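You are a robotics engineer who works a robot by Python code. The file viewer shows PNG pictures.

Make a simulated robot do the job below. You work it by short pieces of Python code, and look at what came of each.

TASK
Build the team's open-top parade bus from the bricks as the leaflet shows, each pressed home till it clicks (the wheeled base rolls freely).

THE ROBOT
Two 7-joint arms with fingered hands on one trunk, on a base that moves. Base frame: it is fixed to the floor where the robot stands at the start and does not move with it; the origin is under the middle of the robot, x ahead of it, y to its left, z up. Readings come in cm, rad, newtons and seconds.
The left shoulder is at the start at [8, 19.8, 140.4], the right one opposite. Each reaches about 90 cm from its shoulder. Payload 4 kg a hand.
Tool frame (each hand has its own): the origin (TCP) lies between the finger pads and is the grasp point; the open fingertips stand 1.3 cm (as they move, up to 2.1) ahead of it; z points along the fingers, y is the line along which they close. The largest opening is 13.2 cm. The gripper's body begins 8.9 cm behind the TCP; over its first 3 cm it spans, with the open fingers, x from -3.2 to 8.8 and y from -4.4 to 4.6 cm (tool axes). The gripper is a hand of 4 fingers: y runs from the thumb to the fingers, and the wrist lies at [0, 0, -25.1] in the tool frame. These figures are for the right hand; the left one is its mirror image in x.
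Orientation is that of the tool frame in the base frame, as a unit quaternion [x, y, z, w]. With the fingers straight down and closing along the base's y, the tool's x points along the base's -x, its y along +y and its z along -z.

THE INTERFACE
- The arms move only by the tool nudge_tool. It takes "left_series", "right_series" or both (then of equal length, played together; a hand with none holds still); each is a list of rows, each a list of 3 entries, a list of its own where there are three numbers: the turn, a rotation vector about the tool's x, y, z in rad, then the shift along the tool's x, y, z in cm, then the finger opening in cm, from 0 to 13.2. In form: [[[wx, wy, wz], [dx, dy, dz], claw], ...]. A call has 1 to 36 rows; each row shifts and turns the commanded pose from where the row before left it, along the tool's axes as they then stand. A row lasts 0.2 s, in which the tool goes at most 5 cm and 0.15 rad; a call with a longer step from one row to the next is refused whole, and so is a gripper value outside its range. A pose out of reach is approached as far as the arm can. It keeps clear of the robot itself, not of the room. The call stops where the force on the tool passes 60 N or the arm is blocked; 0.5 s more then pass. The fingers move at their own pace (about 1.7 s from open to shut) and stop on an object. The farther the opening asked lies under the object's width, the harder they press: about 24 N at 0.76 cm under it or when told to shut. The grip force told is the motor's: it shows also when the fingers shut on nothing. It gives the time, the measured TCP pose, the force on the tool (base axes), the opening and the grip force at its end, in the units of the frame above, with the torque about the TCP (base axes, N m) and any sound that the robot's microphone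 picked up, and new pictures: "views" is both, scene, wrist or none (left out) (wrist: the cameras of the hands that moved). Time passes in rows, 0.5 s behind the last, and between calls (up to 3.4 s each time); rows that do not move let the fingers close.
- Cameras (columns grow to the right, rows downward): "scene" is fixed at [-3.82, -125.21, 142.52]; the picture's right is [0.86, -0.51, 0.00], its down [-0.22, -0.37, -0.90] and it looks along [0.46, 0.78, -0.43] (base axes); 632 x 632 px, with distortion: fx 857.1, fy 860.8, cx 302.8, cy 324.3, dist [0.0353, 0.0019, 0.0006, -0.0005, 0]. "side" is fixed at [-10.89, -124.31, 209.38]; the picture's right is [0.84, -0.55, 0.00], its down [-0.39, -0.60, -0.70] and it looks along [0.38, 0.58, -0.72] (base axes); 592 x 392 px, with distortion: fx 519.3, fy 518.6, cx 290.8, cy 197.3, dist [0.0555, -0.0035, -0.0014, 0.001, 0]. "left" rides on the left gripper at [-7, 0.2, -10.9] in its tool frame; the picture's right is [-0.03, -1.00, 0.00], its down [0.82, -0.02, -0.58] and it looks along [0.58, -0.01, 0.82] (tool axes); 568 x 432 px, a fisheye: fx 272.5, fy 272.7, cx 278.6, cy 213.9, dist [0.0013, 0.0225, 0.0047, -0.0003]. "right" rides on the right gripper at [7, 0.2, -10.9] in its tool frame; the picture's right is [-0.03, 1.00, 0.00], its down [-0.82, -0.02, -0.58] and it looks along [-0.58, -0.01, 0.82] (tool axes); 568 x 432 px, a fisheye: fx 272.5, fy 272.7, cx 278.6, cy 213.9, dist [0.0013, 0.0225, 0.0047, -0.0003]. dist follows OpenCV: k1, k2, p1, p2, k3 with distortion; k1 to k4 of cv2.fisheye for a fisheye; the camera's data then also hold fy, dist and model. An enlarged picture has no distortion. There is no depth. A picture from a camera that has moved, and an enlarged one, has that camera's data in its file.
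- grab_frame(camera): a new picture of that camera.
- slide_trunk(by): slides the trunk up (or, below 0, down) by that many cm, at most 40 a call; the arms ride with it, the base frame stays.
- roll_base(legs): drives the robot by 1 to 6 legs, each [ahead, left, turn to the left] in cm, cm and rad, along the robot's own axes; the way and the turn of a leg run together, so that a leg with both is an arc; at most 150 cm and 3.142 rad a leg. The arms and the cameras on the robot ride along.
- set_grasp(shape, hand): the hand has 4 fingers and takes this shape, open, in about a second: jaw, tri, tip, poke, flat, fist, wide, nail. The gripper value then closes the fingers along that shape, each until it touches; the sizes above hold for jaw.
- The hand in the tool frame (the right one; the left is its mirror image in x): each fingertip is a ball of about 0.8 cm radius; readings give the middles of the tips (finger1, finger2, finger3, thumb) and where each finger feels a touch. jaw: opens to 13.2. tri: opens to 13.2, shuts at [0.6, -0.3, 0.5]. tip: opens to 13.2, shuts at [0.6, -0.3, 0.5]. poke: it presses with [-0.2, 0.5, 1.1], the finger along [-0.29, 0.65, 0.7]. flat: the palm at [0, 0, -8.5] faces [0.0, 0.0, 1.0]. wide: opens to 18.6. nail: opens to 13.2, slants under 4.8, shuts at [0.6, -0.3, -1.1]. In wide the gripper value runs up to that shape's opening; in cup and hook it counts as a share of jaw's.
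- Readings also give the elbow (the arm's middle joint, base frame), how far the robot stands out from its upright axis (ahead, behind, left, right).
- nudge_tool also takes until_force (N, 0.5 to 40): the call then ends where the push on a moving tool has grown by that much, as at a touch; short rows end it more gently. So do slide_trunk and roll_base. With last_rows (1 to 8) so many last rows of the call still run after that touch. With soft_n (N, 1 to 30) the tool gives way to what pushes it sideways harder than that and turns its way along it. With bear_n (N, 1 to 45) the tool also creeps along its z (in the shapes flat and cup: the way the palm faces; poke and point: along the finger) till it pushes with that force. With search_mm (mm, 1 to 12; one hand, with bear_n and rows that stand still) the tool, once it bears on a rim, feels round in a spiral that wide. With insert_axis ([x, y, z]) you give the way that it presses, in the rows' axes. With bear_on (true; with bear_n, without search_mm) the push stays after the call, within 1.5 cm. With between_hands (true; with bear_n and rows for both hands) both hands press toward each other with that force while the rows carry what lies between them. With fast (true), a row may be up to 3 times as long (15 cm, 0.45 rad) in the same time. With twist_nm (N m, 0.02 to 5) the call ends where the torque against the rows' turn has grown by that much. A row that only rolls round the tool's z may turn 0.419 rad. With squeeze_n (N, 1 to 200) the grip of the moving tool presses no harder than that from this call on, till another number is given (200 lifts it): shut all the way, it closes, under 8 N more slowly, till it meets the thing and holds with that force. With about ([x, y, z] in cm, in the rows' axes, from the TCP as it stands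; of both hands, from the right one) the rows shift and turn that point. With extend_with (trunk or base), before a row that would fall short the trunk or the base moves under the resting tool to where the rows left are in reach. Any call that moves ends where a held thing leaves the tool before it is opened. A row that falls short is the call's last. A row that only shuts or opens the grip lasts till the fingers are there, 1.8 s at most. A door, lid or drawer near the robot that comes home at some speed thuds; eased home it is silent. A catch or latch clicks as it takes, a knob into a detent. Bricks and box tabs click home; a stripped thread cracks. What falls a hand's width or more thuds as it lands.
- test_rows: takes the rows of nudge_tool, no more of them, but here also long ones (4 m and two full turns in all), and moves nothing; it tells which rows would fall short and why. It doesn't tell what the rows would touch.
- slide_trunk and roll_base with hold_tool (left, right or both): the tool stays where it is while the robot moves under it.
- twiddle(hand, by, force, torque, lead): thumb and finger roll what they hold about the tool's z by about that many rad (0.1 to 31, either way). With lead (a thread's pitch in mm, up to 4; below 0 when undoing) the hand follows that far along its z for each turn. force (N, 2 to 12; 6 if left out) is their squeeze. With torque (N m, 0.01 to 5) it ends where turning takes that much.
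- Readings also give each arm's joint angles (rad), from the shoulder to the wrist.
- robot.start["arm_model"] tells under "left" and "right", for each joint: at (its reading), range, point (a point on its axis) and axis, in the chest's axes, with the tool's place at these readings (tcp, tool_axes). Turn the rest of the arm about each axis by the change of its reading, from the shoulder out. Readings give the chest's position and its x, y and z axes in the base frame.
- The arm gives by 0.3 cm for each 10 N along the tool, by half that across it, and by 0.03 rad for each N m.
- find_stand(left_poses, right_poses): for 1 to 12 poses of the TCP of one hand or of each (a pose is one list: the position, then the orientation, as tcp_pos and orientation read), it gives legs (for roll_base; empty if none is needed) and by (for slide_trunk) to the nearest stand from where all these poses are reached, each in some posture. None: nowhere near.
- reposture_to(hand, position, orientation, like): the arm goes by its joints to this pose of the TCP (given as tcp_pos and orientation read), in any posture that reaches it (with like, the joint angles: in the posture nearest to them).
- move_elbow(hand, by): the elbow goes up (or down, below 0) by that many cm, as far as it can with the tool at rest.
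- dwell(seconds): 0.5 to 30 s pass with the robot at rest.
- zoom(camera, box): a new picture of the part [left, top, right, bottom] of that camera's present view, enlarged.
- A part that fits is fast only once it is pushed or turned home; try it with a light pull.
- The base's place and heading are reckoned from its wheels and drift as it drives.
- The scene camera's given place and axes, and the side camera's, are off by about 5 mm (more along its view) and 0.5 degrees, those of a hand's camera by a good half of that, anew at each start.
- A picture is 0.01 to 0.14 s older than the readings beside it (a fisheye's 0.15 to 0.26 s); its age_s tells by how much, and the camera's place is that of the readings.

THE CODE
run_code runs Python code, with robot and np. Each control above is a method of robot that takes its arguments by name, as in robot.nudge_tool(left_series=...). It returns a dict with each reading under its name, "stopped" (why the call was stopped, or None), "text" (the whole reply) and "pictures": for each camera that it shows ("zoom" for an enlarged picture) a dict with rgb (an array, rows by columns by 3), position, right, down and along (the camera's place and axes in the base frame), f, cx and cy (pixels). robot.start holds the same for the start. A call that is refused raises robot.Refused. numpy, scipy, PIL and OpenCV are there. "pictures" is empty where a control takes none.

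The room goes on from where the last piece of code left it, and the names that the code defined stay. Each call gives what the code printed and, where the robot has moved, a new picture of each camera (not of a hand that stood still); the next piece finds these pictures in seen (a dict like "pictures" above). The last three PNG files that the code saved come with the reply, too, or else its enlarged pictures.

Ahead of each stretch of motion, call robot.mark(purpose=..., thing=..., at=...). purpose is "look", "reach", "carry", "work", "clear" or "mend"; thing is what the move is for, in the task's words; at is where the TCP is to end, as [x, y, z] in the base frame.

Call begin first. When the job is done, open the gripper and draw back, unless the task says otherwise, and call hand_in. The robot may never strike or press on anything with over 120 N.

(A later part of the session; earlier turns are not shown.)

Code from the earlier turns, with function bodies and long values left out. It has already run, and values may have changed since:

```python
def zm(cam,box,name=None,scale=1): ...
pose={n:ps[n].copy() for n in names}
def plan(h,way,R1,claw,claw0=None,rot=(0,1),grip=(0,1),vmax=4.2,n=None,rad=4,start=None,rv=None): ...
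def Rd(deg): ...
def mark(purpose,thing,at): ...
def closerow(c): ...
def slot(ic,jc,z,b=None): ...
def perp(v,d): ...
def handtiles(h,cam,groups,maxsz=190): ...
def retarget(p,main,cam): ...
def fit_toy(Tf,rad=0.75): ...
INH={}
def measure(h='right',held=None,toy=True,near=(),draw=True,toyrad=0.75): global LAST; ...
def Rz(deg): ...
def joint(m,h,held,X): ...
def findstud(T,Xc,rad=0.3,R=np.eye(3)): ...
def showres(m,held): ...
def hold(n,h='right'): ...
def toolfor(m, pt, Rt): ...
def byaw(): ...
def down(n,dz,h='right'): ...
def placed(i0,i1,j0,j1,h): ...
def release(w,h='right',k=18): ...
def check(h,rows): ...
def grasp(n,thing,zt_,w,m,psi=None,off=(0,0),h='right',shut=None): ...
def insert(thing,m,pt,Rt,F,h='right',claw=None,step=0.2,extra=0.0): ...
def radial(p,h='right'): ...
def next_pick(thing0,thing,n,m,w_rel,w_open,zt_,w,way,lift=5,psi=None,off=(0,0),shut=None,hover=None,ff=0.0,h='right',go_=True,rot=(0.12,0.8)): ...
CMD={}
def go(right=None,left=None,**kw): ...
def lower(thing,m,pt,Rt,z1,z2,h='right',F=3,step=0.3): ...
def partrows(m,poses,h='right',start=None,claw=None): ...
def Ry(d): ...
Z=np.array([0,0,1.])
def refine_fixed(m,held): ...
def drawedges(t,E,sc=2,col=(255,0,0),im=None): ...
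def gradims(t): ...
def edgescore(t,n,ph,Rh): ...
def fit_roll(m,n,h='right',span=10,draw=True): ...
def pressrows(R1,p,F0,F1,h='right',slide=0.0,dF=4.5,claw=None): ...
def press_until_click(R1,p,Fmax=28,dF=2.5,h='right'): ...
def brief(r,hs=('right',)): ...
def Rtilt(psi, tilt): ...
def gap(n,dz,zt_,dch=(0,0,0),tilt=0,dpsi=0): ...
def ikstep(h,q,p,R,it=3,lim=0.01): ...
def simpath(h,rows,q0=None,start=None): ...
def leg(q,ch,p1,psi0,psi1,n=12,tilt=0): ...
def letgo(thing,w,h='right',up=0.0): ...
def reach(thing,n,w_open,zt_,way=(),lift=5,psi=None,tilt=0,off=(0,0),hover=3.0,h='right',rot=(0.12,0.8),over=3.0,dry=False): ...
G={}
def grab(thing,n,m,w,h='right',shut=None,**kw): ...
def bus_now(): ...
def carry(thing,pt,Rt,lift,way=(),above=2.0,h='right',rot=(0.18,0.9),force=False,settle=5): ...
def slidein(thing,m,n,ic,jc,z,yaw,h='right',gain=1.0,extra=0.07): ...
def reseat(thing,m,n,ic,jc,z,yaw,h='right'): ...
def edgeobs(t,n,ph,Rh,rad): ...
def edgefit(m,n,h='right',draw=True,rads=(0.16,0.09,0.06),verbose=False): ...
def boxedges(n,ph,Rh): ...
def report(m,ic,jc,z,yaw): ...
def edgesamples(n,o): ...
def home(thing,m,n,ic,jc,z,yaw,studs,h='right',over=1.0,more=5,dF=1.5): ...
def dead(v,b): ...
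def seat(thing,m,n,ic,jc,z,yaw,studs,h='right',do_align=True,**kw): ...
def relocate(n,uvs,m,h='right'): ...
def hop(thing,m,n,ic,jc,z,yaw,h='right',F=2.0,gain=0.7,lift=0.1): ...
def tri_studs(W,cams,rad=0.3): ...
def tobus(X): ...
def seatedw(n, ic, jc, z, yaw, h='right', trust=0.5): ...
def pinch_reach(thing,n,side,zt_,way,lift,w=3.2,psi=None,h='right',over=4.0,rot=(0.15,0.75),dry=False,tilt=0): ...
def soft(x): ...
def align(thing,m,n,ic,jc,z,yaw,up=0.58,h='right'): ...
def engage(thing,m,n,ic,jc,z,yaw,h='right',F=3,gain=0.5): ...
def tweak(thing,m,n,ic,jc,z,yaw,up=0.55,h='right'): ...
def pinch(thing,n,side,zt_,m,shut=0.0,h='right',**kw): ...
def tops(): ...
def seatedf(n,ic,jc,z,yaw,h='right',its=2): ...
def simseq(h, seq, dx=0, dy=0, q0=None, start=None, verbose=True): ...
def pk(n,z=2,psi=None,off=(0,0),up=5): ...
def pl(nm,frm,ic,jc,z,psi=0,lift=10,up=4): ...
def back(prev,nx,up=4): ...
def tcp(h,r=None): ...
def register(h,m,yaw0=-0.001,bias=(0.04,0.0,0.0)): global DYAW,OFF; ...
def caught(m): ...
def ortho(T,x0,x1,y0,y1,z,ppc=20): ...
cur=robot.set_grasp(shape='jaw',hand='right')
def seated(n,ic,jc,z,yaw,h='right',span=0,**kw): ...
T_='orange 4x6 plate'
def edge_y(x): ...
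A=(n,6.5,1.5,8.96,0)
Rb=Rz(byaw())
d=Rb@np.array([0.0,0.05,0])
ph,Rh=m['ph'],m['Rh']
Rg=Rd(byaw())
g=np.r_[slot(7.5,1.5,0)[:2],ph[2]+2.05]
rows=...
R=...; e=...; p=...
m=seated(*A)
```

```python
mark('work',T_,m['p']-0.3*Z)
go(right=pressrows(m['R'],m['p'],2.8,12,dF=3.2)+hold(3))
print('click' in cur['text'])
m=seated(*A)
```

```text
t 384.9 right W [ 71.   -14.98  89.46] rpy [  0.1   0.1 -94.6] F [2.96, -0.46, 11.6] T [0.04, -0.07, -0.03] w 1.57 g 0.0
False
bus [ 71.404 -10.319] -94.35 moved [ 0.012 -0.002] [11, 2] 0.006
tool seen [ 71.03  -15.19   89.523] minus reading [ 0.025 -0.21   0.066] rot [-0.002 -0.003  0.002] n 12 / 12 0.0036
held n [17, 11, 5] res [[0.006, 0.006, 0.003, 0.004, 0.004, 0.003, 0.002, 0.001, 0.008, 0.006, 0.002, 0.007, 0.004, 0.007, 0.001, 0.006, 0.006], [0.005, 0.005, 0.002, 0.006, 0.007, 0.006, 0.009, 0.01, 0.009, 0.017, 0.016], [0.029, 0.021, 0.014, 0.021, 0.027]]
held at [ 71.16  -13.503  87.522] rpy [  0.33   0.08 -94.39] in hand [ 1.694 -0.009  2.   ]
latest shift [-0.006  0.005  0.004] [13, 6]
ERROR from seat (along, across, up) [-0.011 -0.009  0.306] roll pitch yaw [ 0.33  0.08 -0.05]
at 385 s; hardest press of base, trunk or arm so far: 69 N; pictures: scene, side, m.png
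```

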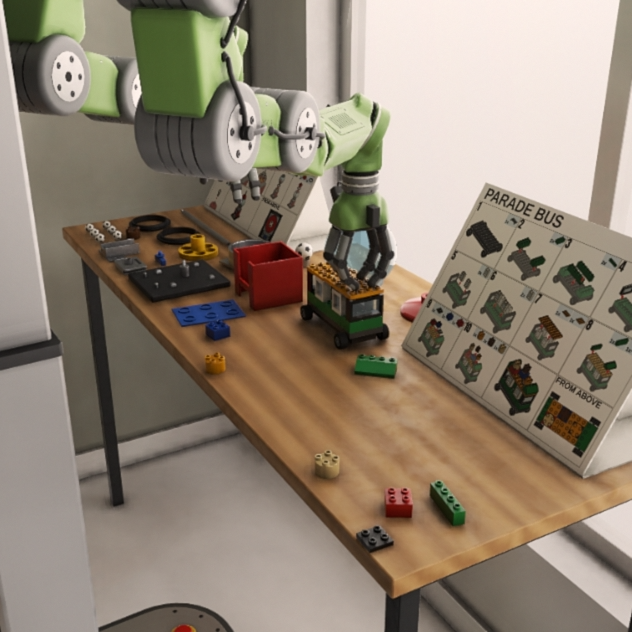

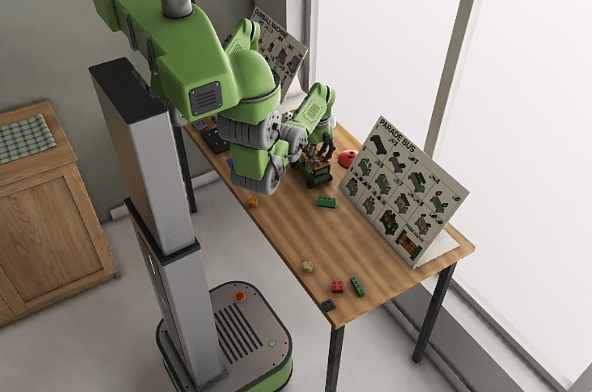

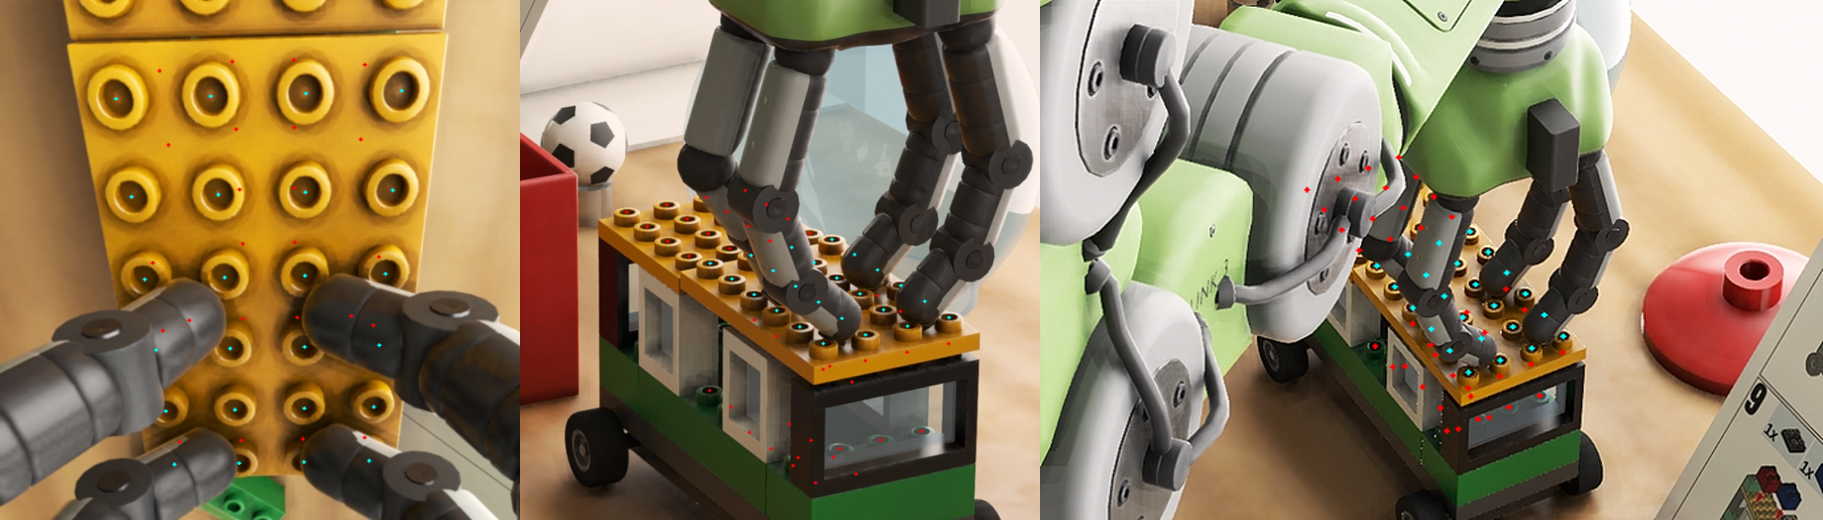

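```python
m=home(T_,m,*A,9,over=2,more=10,dF=2)
```

```text
t 387.1 right W [ 70.97 -14.96  89.18] rpy [  0.6   0.1 -94.4] F [2.95, -0.06, 18.78] T [-0.06, -0.04, -0.11] w 1.75 g 5.5
t 388.2 right W [ 71.09 -15.1   89.16] rpy [  0.4   0.1 -94.4] F [2.8, -0.13, 20.51] T [-0.14, 0.01, -0.09] w 1.75 g 7.6
t 389.3 right W [ 71.08 -15.11  89.13] rpy [  0.6   0.1 -94.4] F [2.38, -0.44, 24.39] T [-0.13, 0.03, -0.09] w 1.73 g 5.6
t 390.4 right W [ 71.12 -15.06  89.12] rpy [  0.4   0.1 -94.4] F [1.16, -0.16, 26.5] T [-0.19, 0.07, -0.11] w 1.75 g 5.9
t 391.4 right W [ 71.1  -15.05  89.11] rpy [  0.6   0.1 -94.4] F [2.07, -0.16, 26.0] T [-0.17, 0.04, -0.09] w 1.76 g 6.1
t 392.1 right W [ 71.09 -15.1   89.11] rpy [  0.6   0.1 -94.4] F [3.08, -0.6, 27.37] T [-0.22, 0.06, -0.12] w 1.75 g 4.9
t 392.8 right W [ 70.93 -15.09  89.18] rpy [  0.6   0.2 -94.4] F [3.16, -0.74, 31.43] T [-0.22, 0.08, -0.08] w 1.74 g 5.9
bus [ 71.387 -10.42 ] -94.31 moved [-0.017 -0.102] [13, 1] 0.0036
tool seen [ 71.022 -15.318  89.03 ] minus reading [ 0.087 -0.227 -0.148] rot [-0.002 -0.002 -0.003] n 12 / 12 0.0032
held n [14, 8, 5] res [[0.007, 0.005, 0.003, 0.005, 0.004, 0.003, 0.001, 0.002, 0.004, 0.005, 0.007, 0.001, 0.005, 0.004], [0.004, 0.001, 0.005, 0.014, 0.007, 0.019, 0.013, 0.021], [0.024, 0.021, 0.012, 0.017, 0.033]]
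held at [ 71.14  -13.6    87.233] rpy [  0.15   0.52 -94.32] in hand [ 1.719 -0.044  1.799]
latest shift [-0.008 -0.004  0.012] [11, 7]
ERROR from seat (along, across, up) [-0.006 -0.014  0.025] roll pitch yaw [ 0.15  0.52 -0.01]
NO CLICK
at 393 s; hardest press of base, trunk or arm so far: 69 N; pictures: scene, right, side, m.png
```

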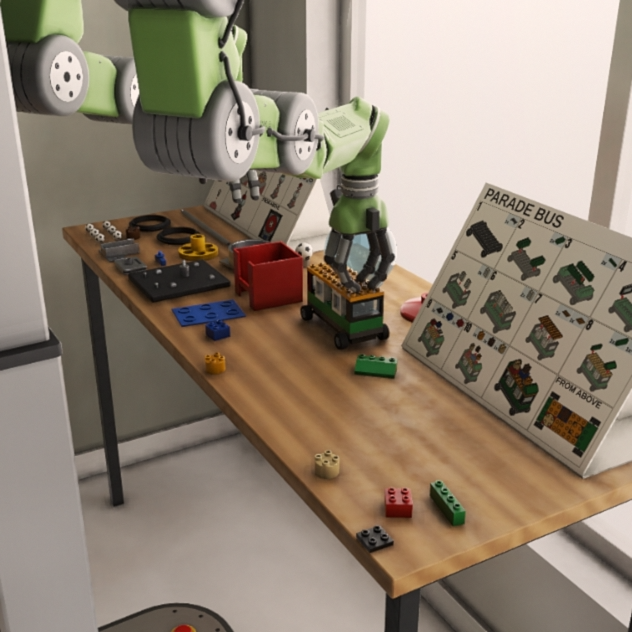

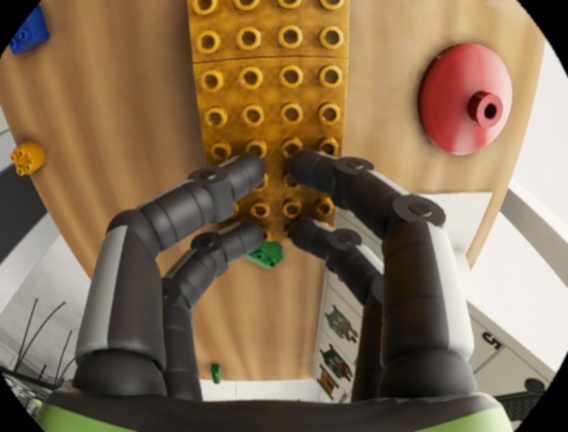

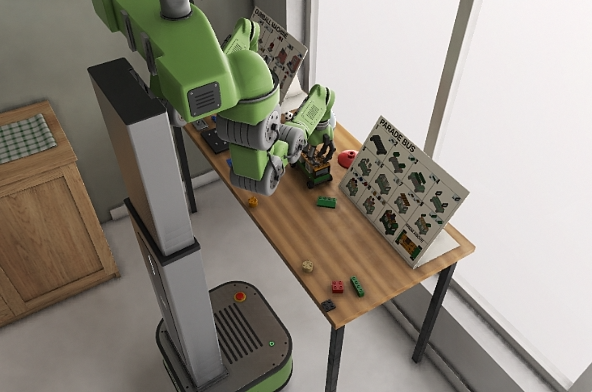

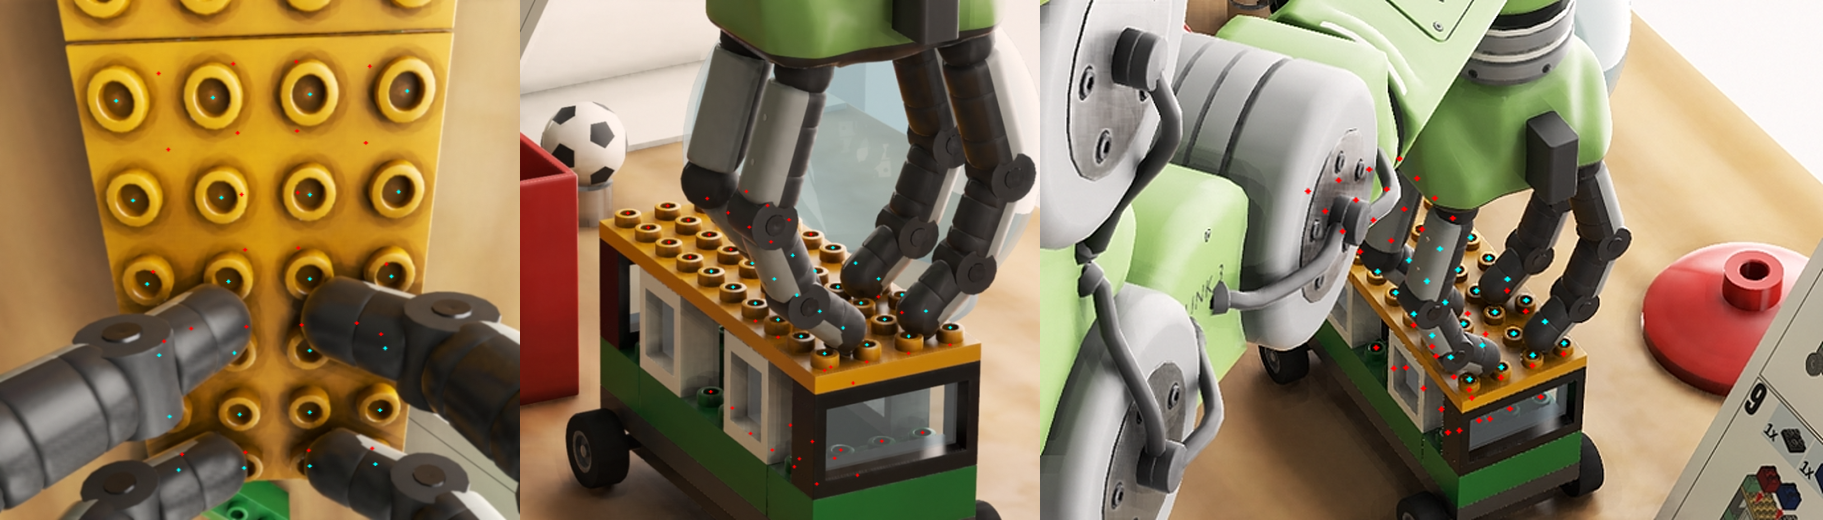

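```python
print(cur['text'][-900:])
p=zm('scene',(300,255,400,355),'a.png')
print(p['rgb'].shape)
p2=zm('scene',(315,275,365,325),'b.png')
p3=zm('scene',(345,280,395,330),'c.png')
```

```text
rientation: [0.734, 0.679, 0.005, 0.003]
right_contact_force: [2.6, 1.1, 31.4]
right_mean force: [3.16, -0.74, 31.43]
right_torque: [-0.22, 0.08, -0.08]
right_gripper_width: 1.74
right_grasp_force: 5.9
right_shape: jaw
right_fingertips: [[1.85, 1.35, 0.4], [-1.81, 1.49, 0.37], [-1.84, -1.42, 0.32], [1.8, -1.11, 0.27]]
right_touch: [[2.15, 1.28, 1.2], [-2.22, 1.4, 1.0], [-2.18, -1.64, 1.01], [2.13, -1.04, 0.98]]
right_joint angles: [-0.607, 0.106, 1.035, 0.363, 0.562, -1.806, 1.248]
right_elbow: [46.22, -32.91, 119.63]
right joints allow a turn about the tool's z of: [1.745, -4.363]
trunk travel left (down, up): [-81.4, 2.6]
robot x, y, heading: [23.22, -23.27, -0.007]
stands out: [54.0, 27.5, 50.5, 29.1]
chest position: [22.98, -23.31, 139.9]
chest axes: [[1.0, -0.006, 0.0007], [0.006, 1.0, -0.0007], [-0.0007, 0.0007, 1.0]]
hardest press of base, trunk or arm so far: 69 N
stops so far: 1
(632, 632, 3)
at 393 s; hardest press of base, trunk or arm so far: 69 N; pictures: a.png, b.png, c.png
```

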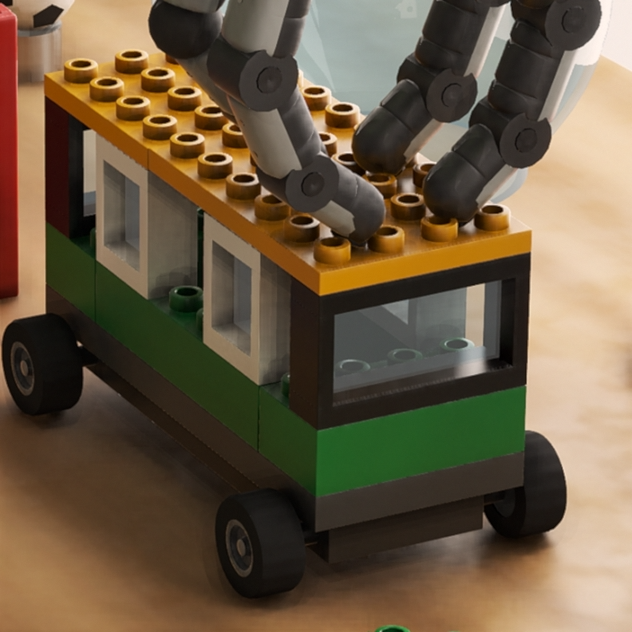

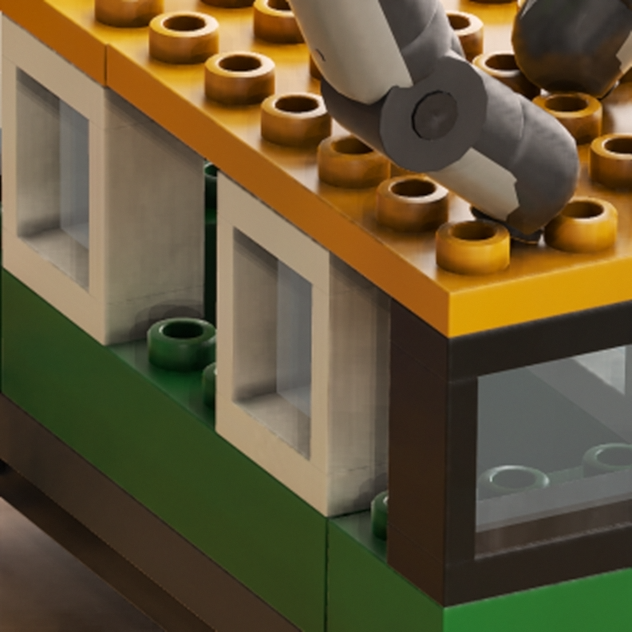

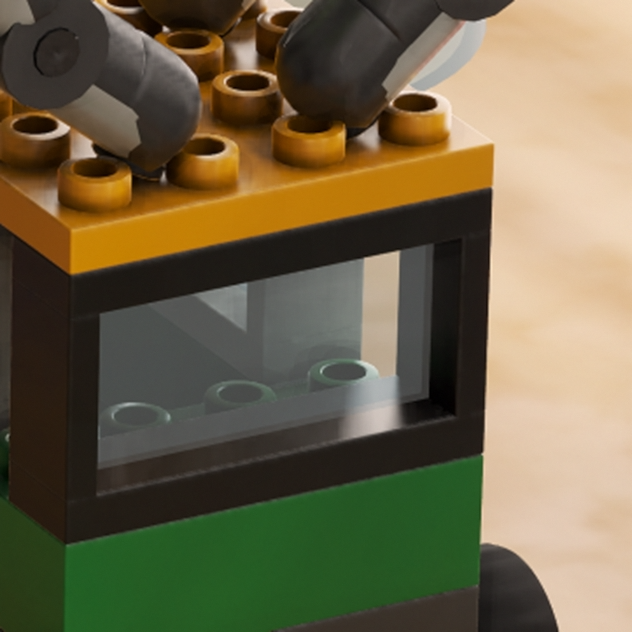

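```python
from PIL import Image
p=zm('scene',(300,255,405,360))
im=p['rgb']
a=Image.fromarray(im[100:260,70:230]).resize((960,960),Image.BICUBIC); a.save('a.png')
p2=zm('right',(180,10,370,150),'b.png',2)
p3=zm('side',(290,140,350,200),'c.png',2)
```

```text
at 393 s; hardest press of base, trunk or arm so far: 69 N; pictures: a.png, b.png, c.png
```

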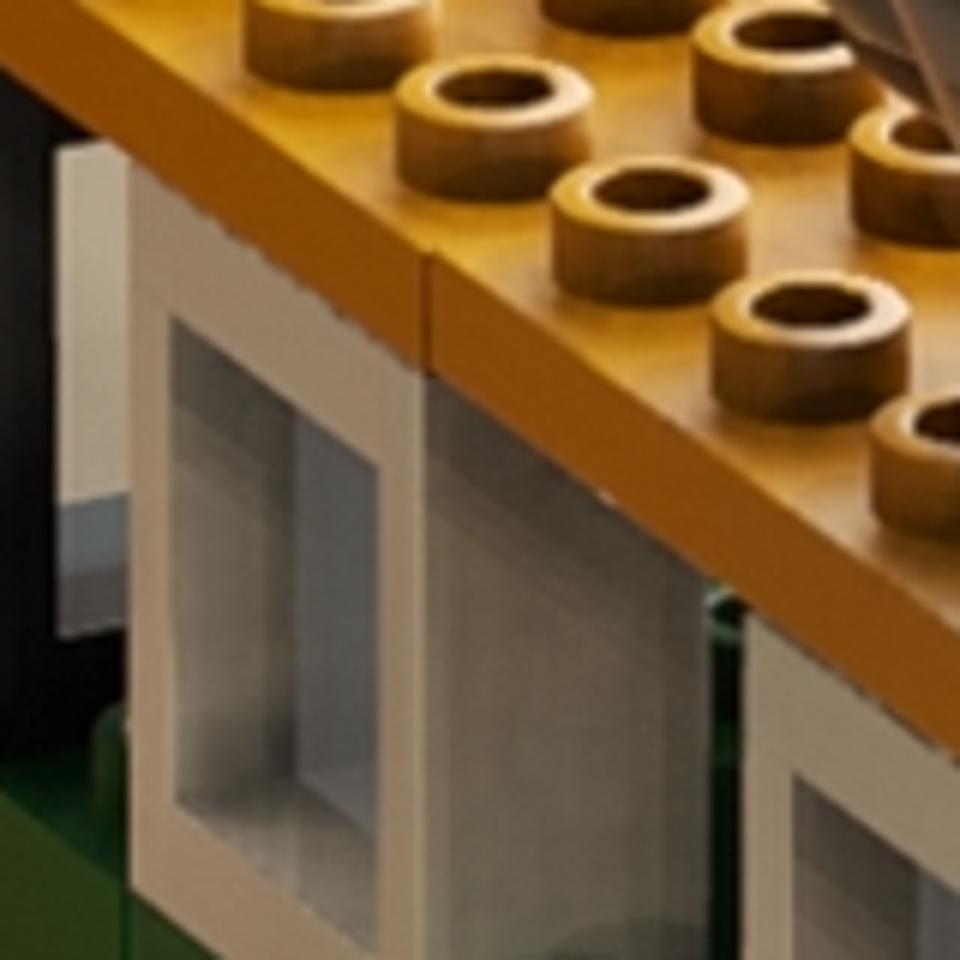

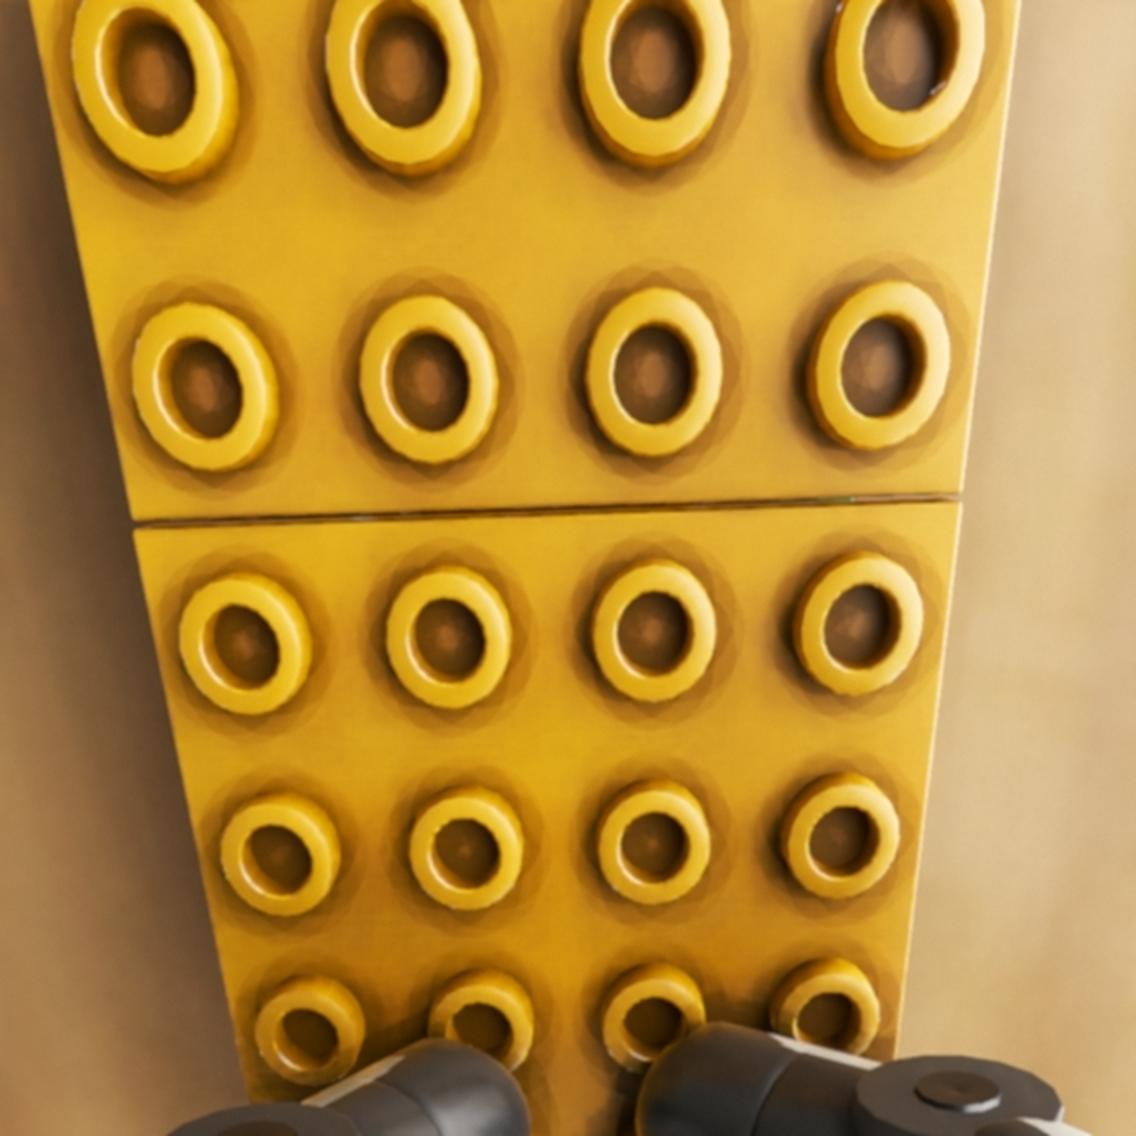

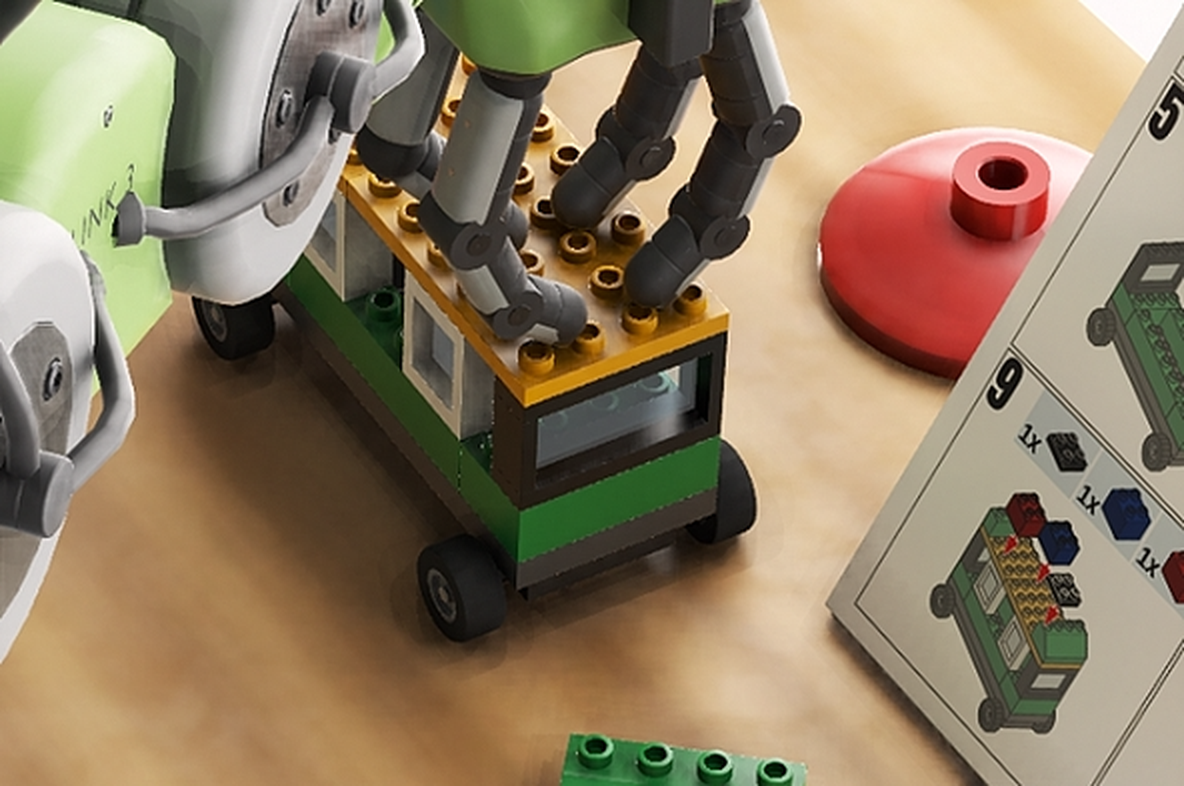

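```python
F=cur['right_mean force']; p,R=m['p'],m['R']
ax=Rz(byaw())@np.array([-1.6,0,0])
rows=pressrows(R,p,F[2],0,dF=11); rows[0][1]=(np.array(rows[0][1])+R.T@np.array([F[0],F[1],0])*0.0).tolist()
rows+=[[[0,0,0],(R.T@(0.45*Z)).tolist(),1.6],[[0,0,0],(R.T@(0.35*Z+0.3*ax)).tolist(),1.6],[[0,0,0],(R.T@(0.6*ax)).tolist(),1.6]]+hold(4)
mark('mend',T_,p+ax+0.8*Z); CMD.pop('right',None); go(right=rows)
m=measure('right',None,True,['blue','org'])
print(m.keys())
```

```text
t 394.5 right W [ 71.18 -14.69  90.02] rpy [ -0.2  -0.  -94.4] F [0.5, -0.2, 0.1] T [0.02, -0.02, -0.01] w 1.53 g 0.1
  > stopped in row 7 (right hand): the held thing left the tool; the commanded pose is now the measured one
bus [ 71.427 -10.4  ] -93.85 moved [0.04 0.02] [9] 0.0045
tool seen [ 71.282 -14.459  89.868] minus reading [ 0.098  0.231 -0.15 ] rot [-0.009  0.001  0.004] n 16 / 16 0.0123
dict_keys(['p', 'R', 'T', 'Tf', 'cam'])
at 395 s; hardest press of base, trunk or arm so far: 69 N; pictures: scene, right, side, m.png
```

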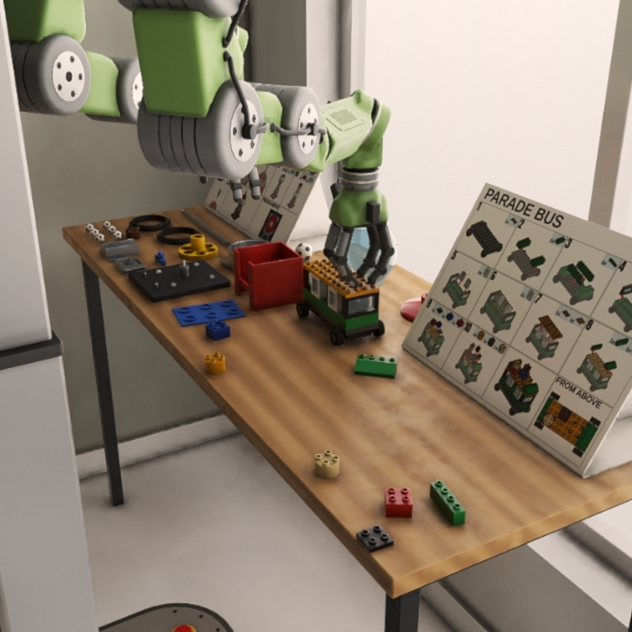

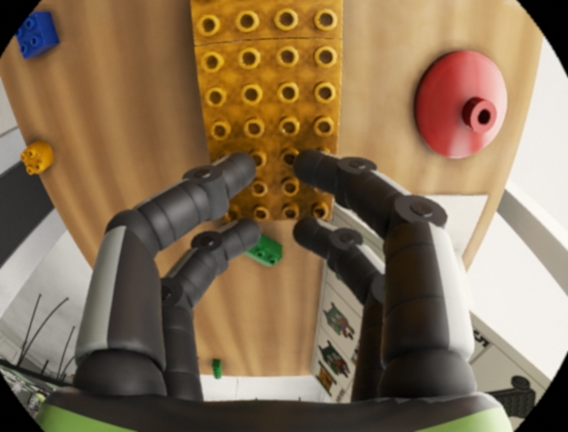

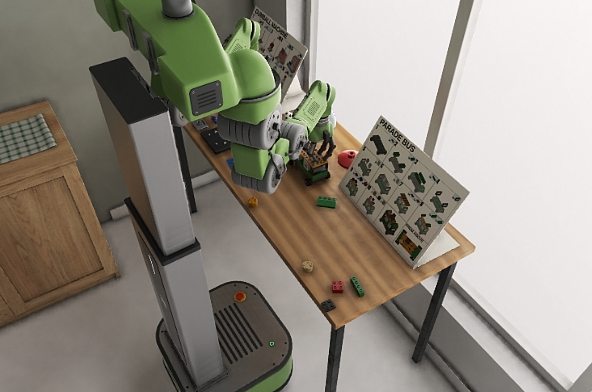

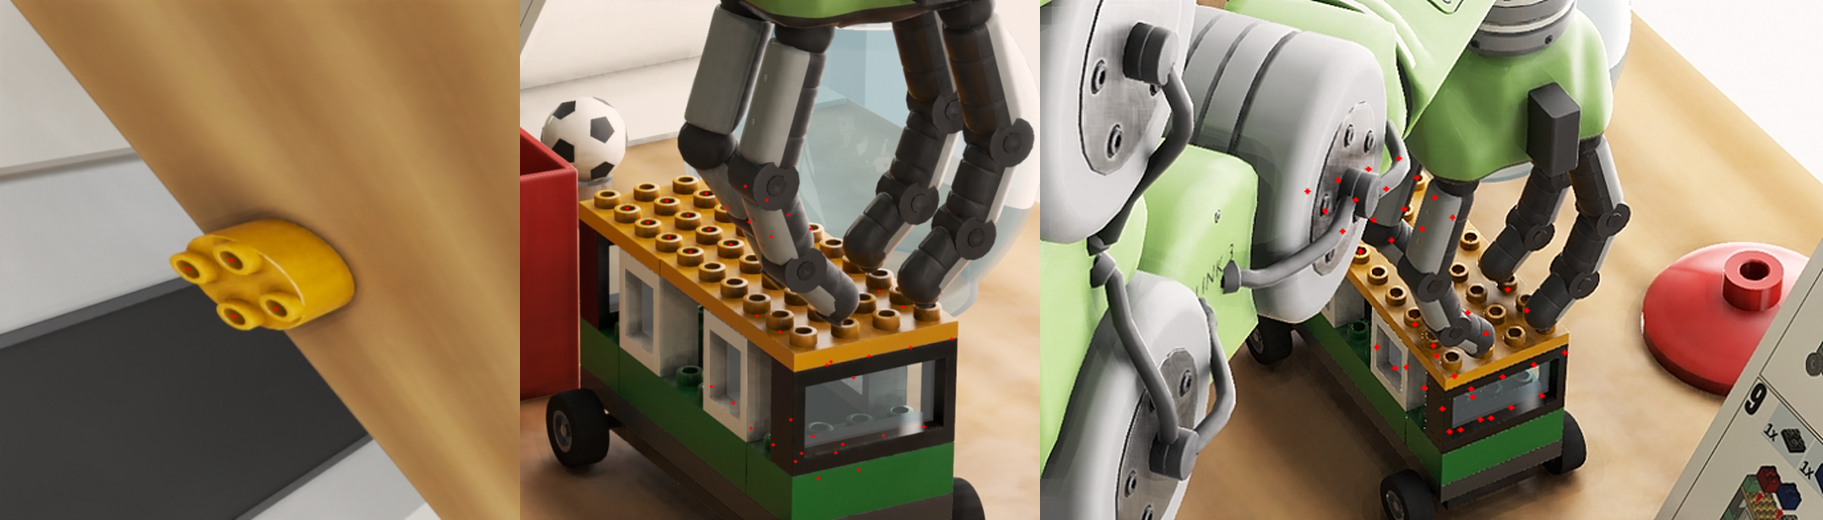

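```python
pose['base'][:2]+= (Rz(byaw())@np.array([-1.6,0,0]))[:2]
placed(4,9,0,3,0.64); INH.pop('right',None)
m=measure('right',None,True,['blue','org'])
print('tcp in bus cells',tobus(m['p']))
p=zm('scene',(295,250,400,355)); im=p['rgb']
Image.fromarray(im[100:260,70:230]).resize((960,960),Image.BICUBIC).save('a.png')
p2=zm('right',(180,0,370,140),'b.png',2)
```

```text
bus [71.545 -8.777] -93.95 moved [0.011 0.027] [20, 11] 0.0163
tool seen [ 71.264 -14.414  89.886] minus reading [ 0.08   0.276 -0.132] rot [-0.019  0.001  0.002] n 28 / 29 0.0124
tcp in bus cells [12.843  2.508 11.626]
at 395 s; hardest press of base, trunk or arm so far: 69 N; pictures: m.png, a.png, b.png
```

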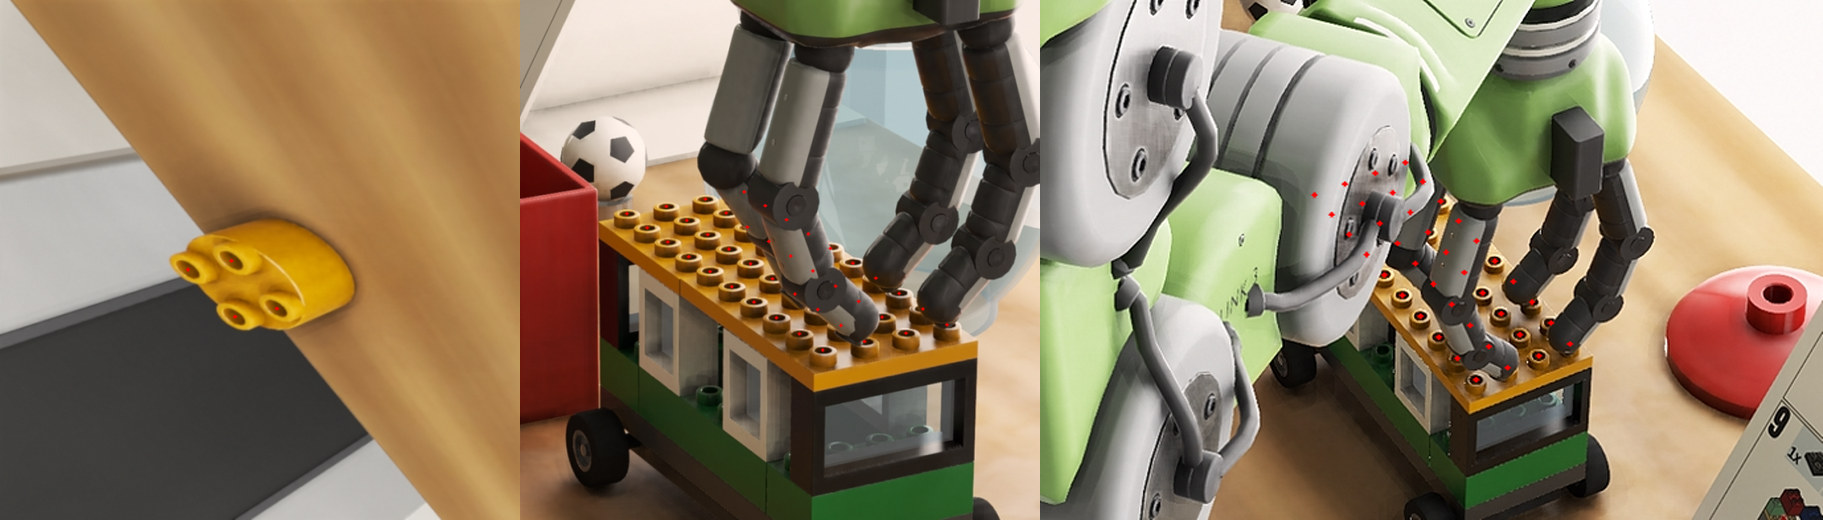

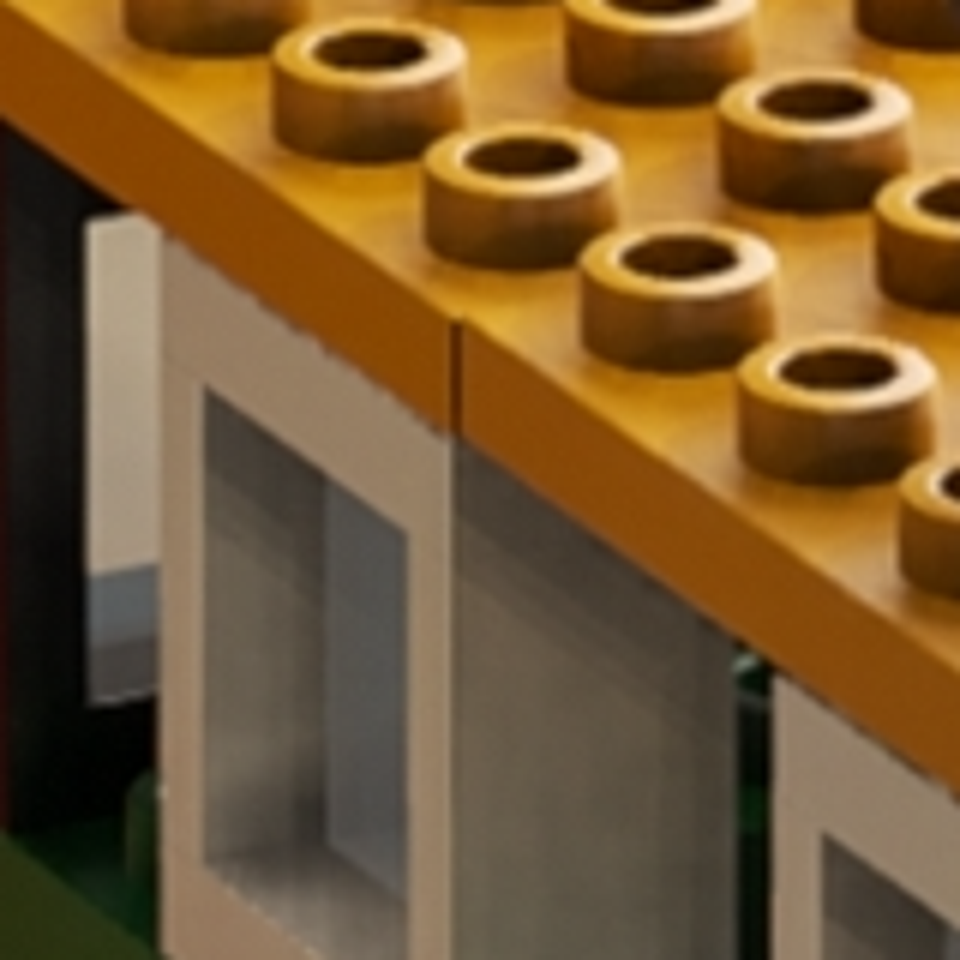

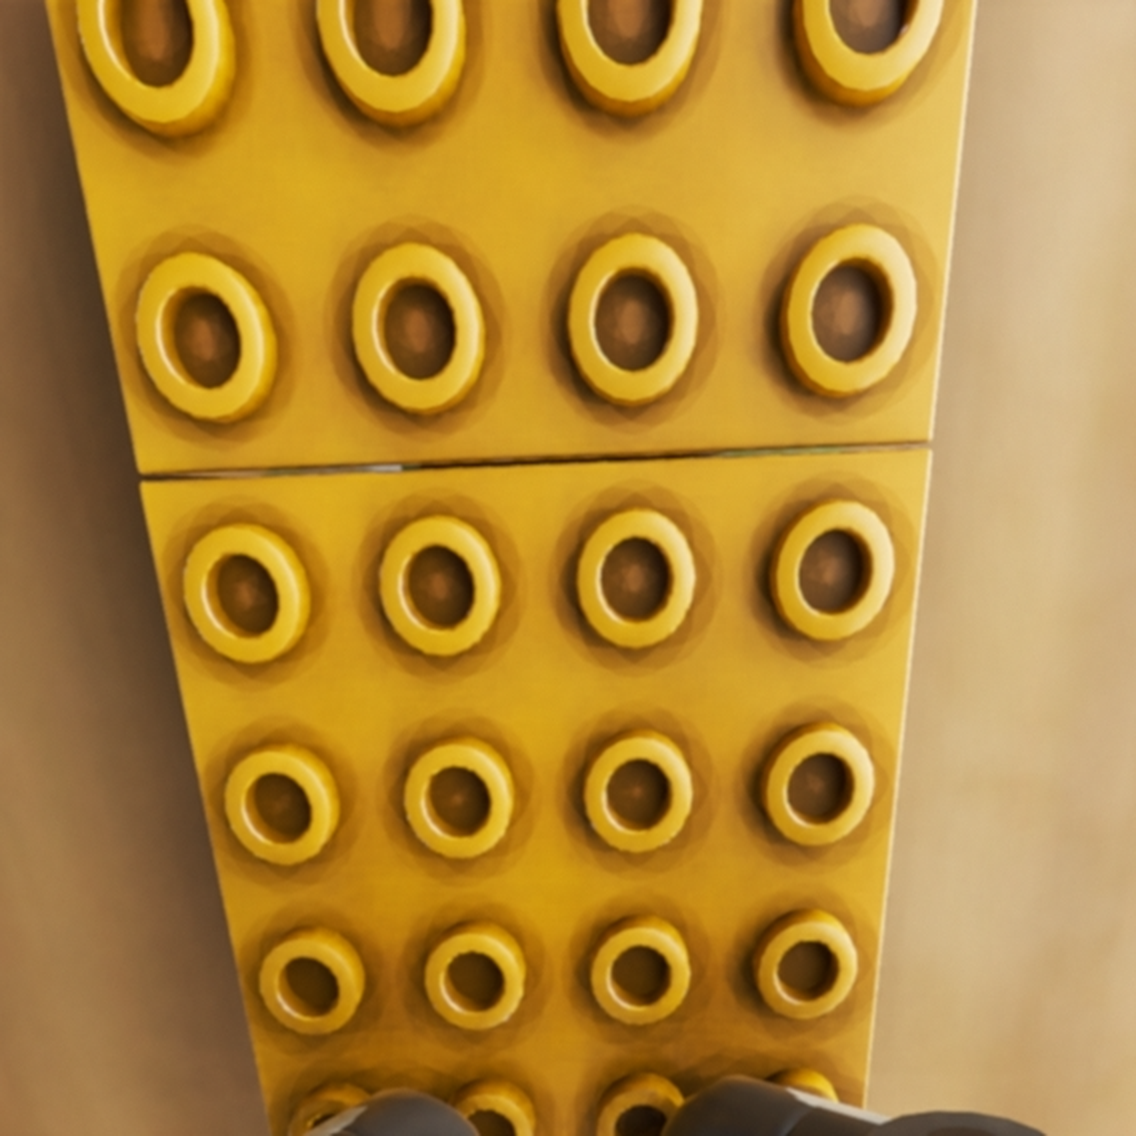

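```python
m=measure('right',None,True,[],draw=False)
m=measure('right',None,True,['blue','org'],draw=False)
```

```text
bus [71.544 -8.779] -93.95 moved [-0.001 -0.002] [20, 10] 0.0149
tool seen [ 71.25  -14.429  89.885] minus reading [ 0.065  0.261 -0.132] rot [-0.009 -0.    -0.002] n 24 / 24 0.003
bus [71.545 -8.776] -93.95 moved [0.001 0.003] [20, 11] 0.0163
tool seen [ 71.265 -14.414  89.886] minus reading [ 0.081  0.276 -0.132] rot [-0.019  0.001  0.002] n 28 / 29 0.0124
at 395 s; hardest press of base, trunk or arm so far: 69 N; pictures: 1568_zoom.png, 1569_zoom.png, 1570_zoom.png
```

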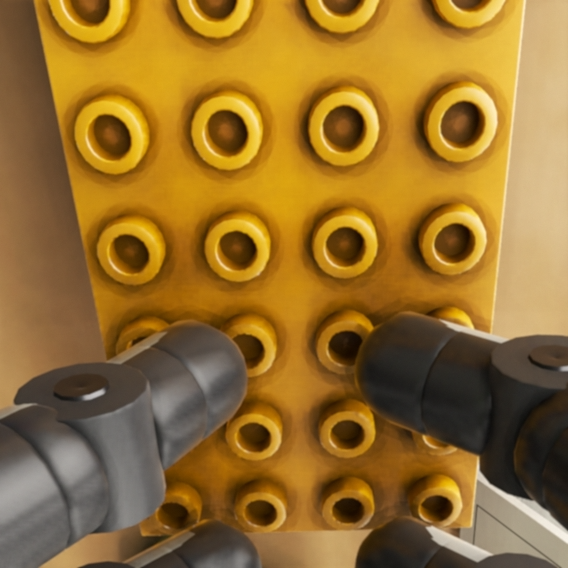

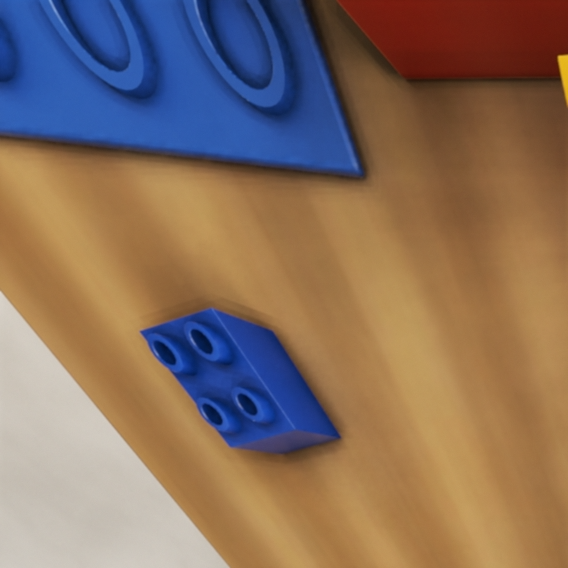

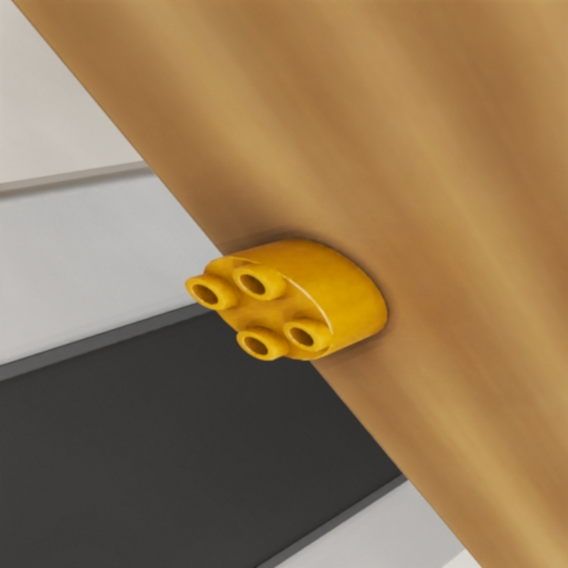

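```python
m=measure('right',None,True,[],draw=False)
tgt=slot(6.5,1.5,8.96+2.05+0.75); Rt=Rd(byaw()) if 'Rd' in globals() else None
print(tgt, m['p'], byaw())
d=m['R'].T@(tgt-m['p'])
up=m['R'].T@(0.3*Z)
rows=[[[0,0,0],(up+0.1*d).tolist(),1.6],[[0,0,0],(0.35*d).tolist(),1.6],[[0,0,0],(0.35*d).tolist(),1.6],[[0,0,0],(0.15*d-up*0.5).tolist(),1.6]]+hold(6)
CMD.pop('right',None)
if check('right',rows):
    mark('mend',T_,tgt); go(right=rows)
    m=measure('right',None,True,['blue','org']); print('tcp in bus',tobus(m['p']))
```

```text
bus [71.544 -8.778] -93.95 moved [-0.001 -0.002] [20, 12] 0.0156
tool seen [ 71.25  -14.428  89.885] minus reading [ 0.065  0.262 -0.133] rot [-0.009 -0.    -0.002] n 24 / 24 0.0032
[ 71.324 -11.97   90.02 ] [ 71.25  -14.428  89.885] -93.94762630729765
10 rows; column gap 10.9 joint margin 0.27 4 every row is in reach
t 396.6 right W [ 71.21 -12.15  90.31] rpy [ -0.2  -0.  -94.2] F [0.01, 0.28, -0.06] T [-0.01, 0.04, 0.0] w 1.52 g 0.0
bus [71.54  -8.784] -93.94 moved [-0.004 -0.006] [23, 17] 0.0145
tool seen [ 71.333 -12.371  90.218] minus reading [ 0.122 -0.221 -0.089] rot [-0.004 -0.    -0.003] n 32 / 32 0.0089
tcp in bus [10.793  2.44  11.958]
at 397 s; hardest press of base, trunk or arm so far: 69 N; pictures: scene, right, side, m.png
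```

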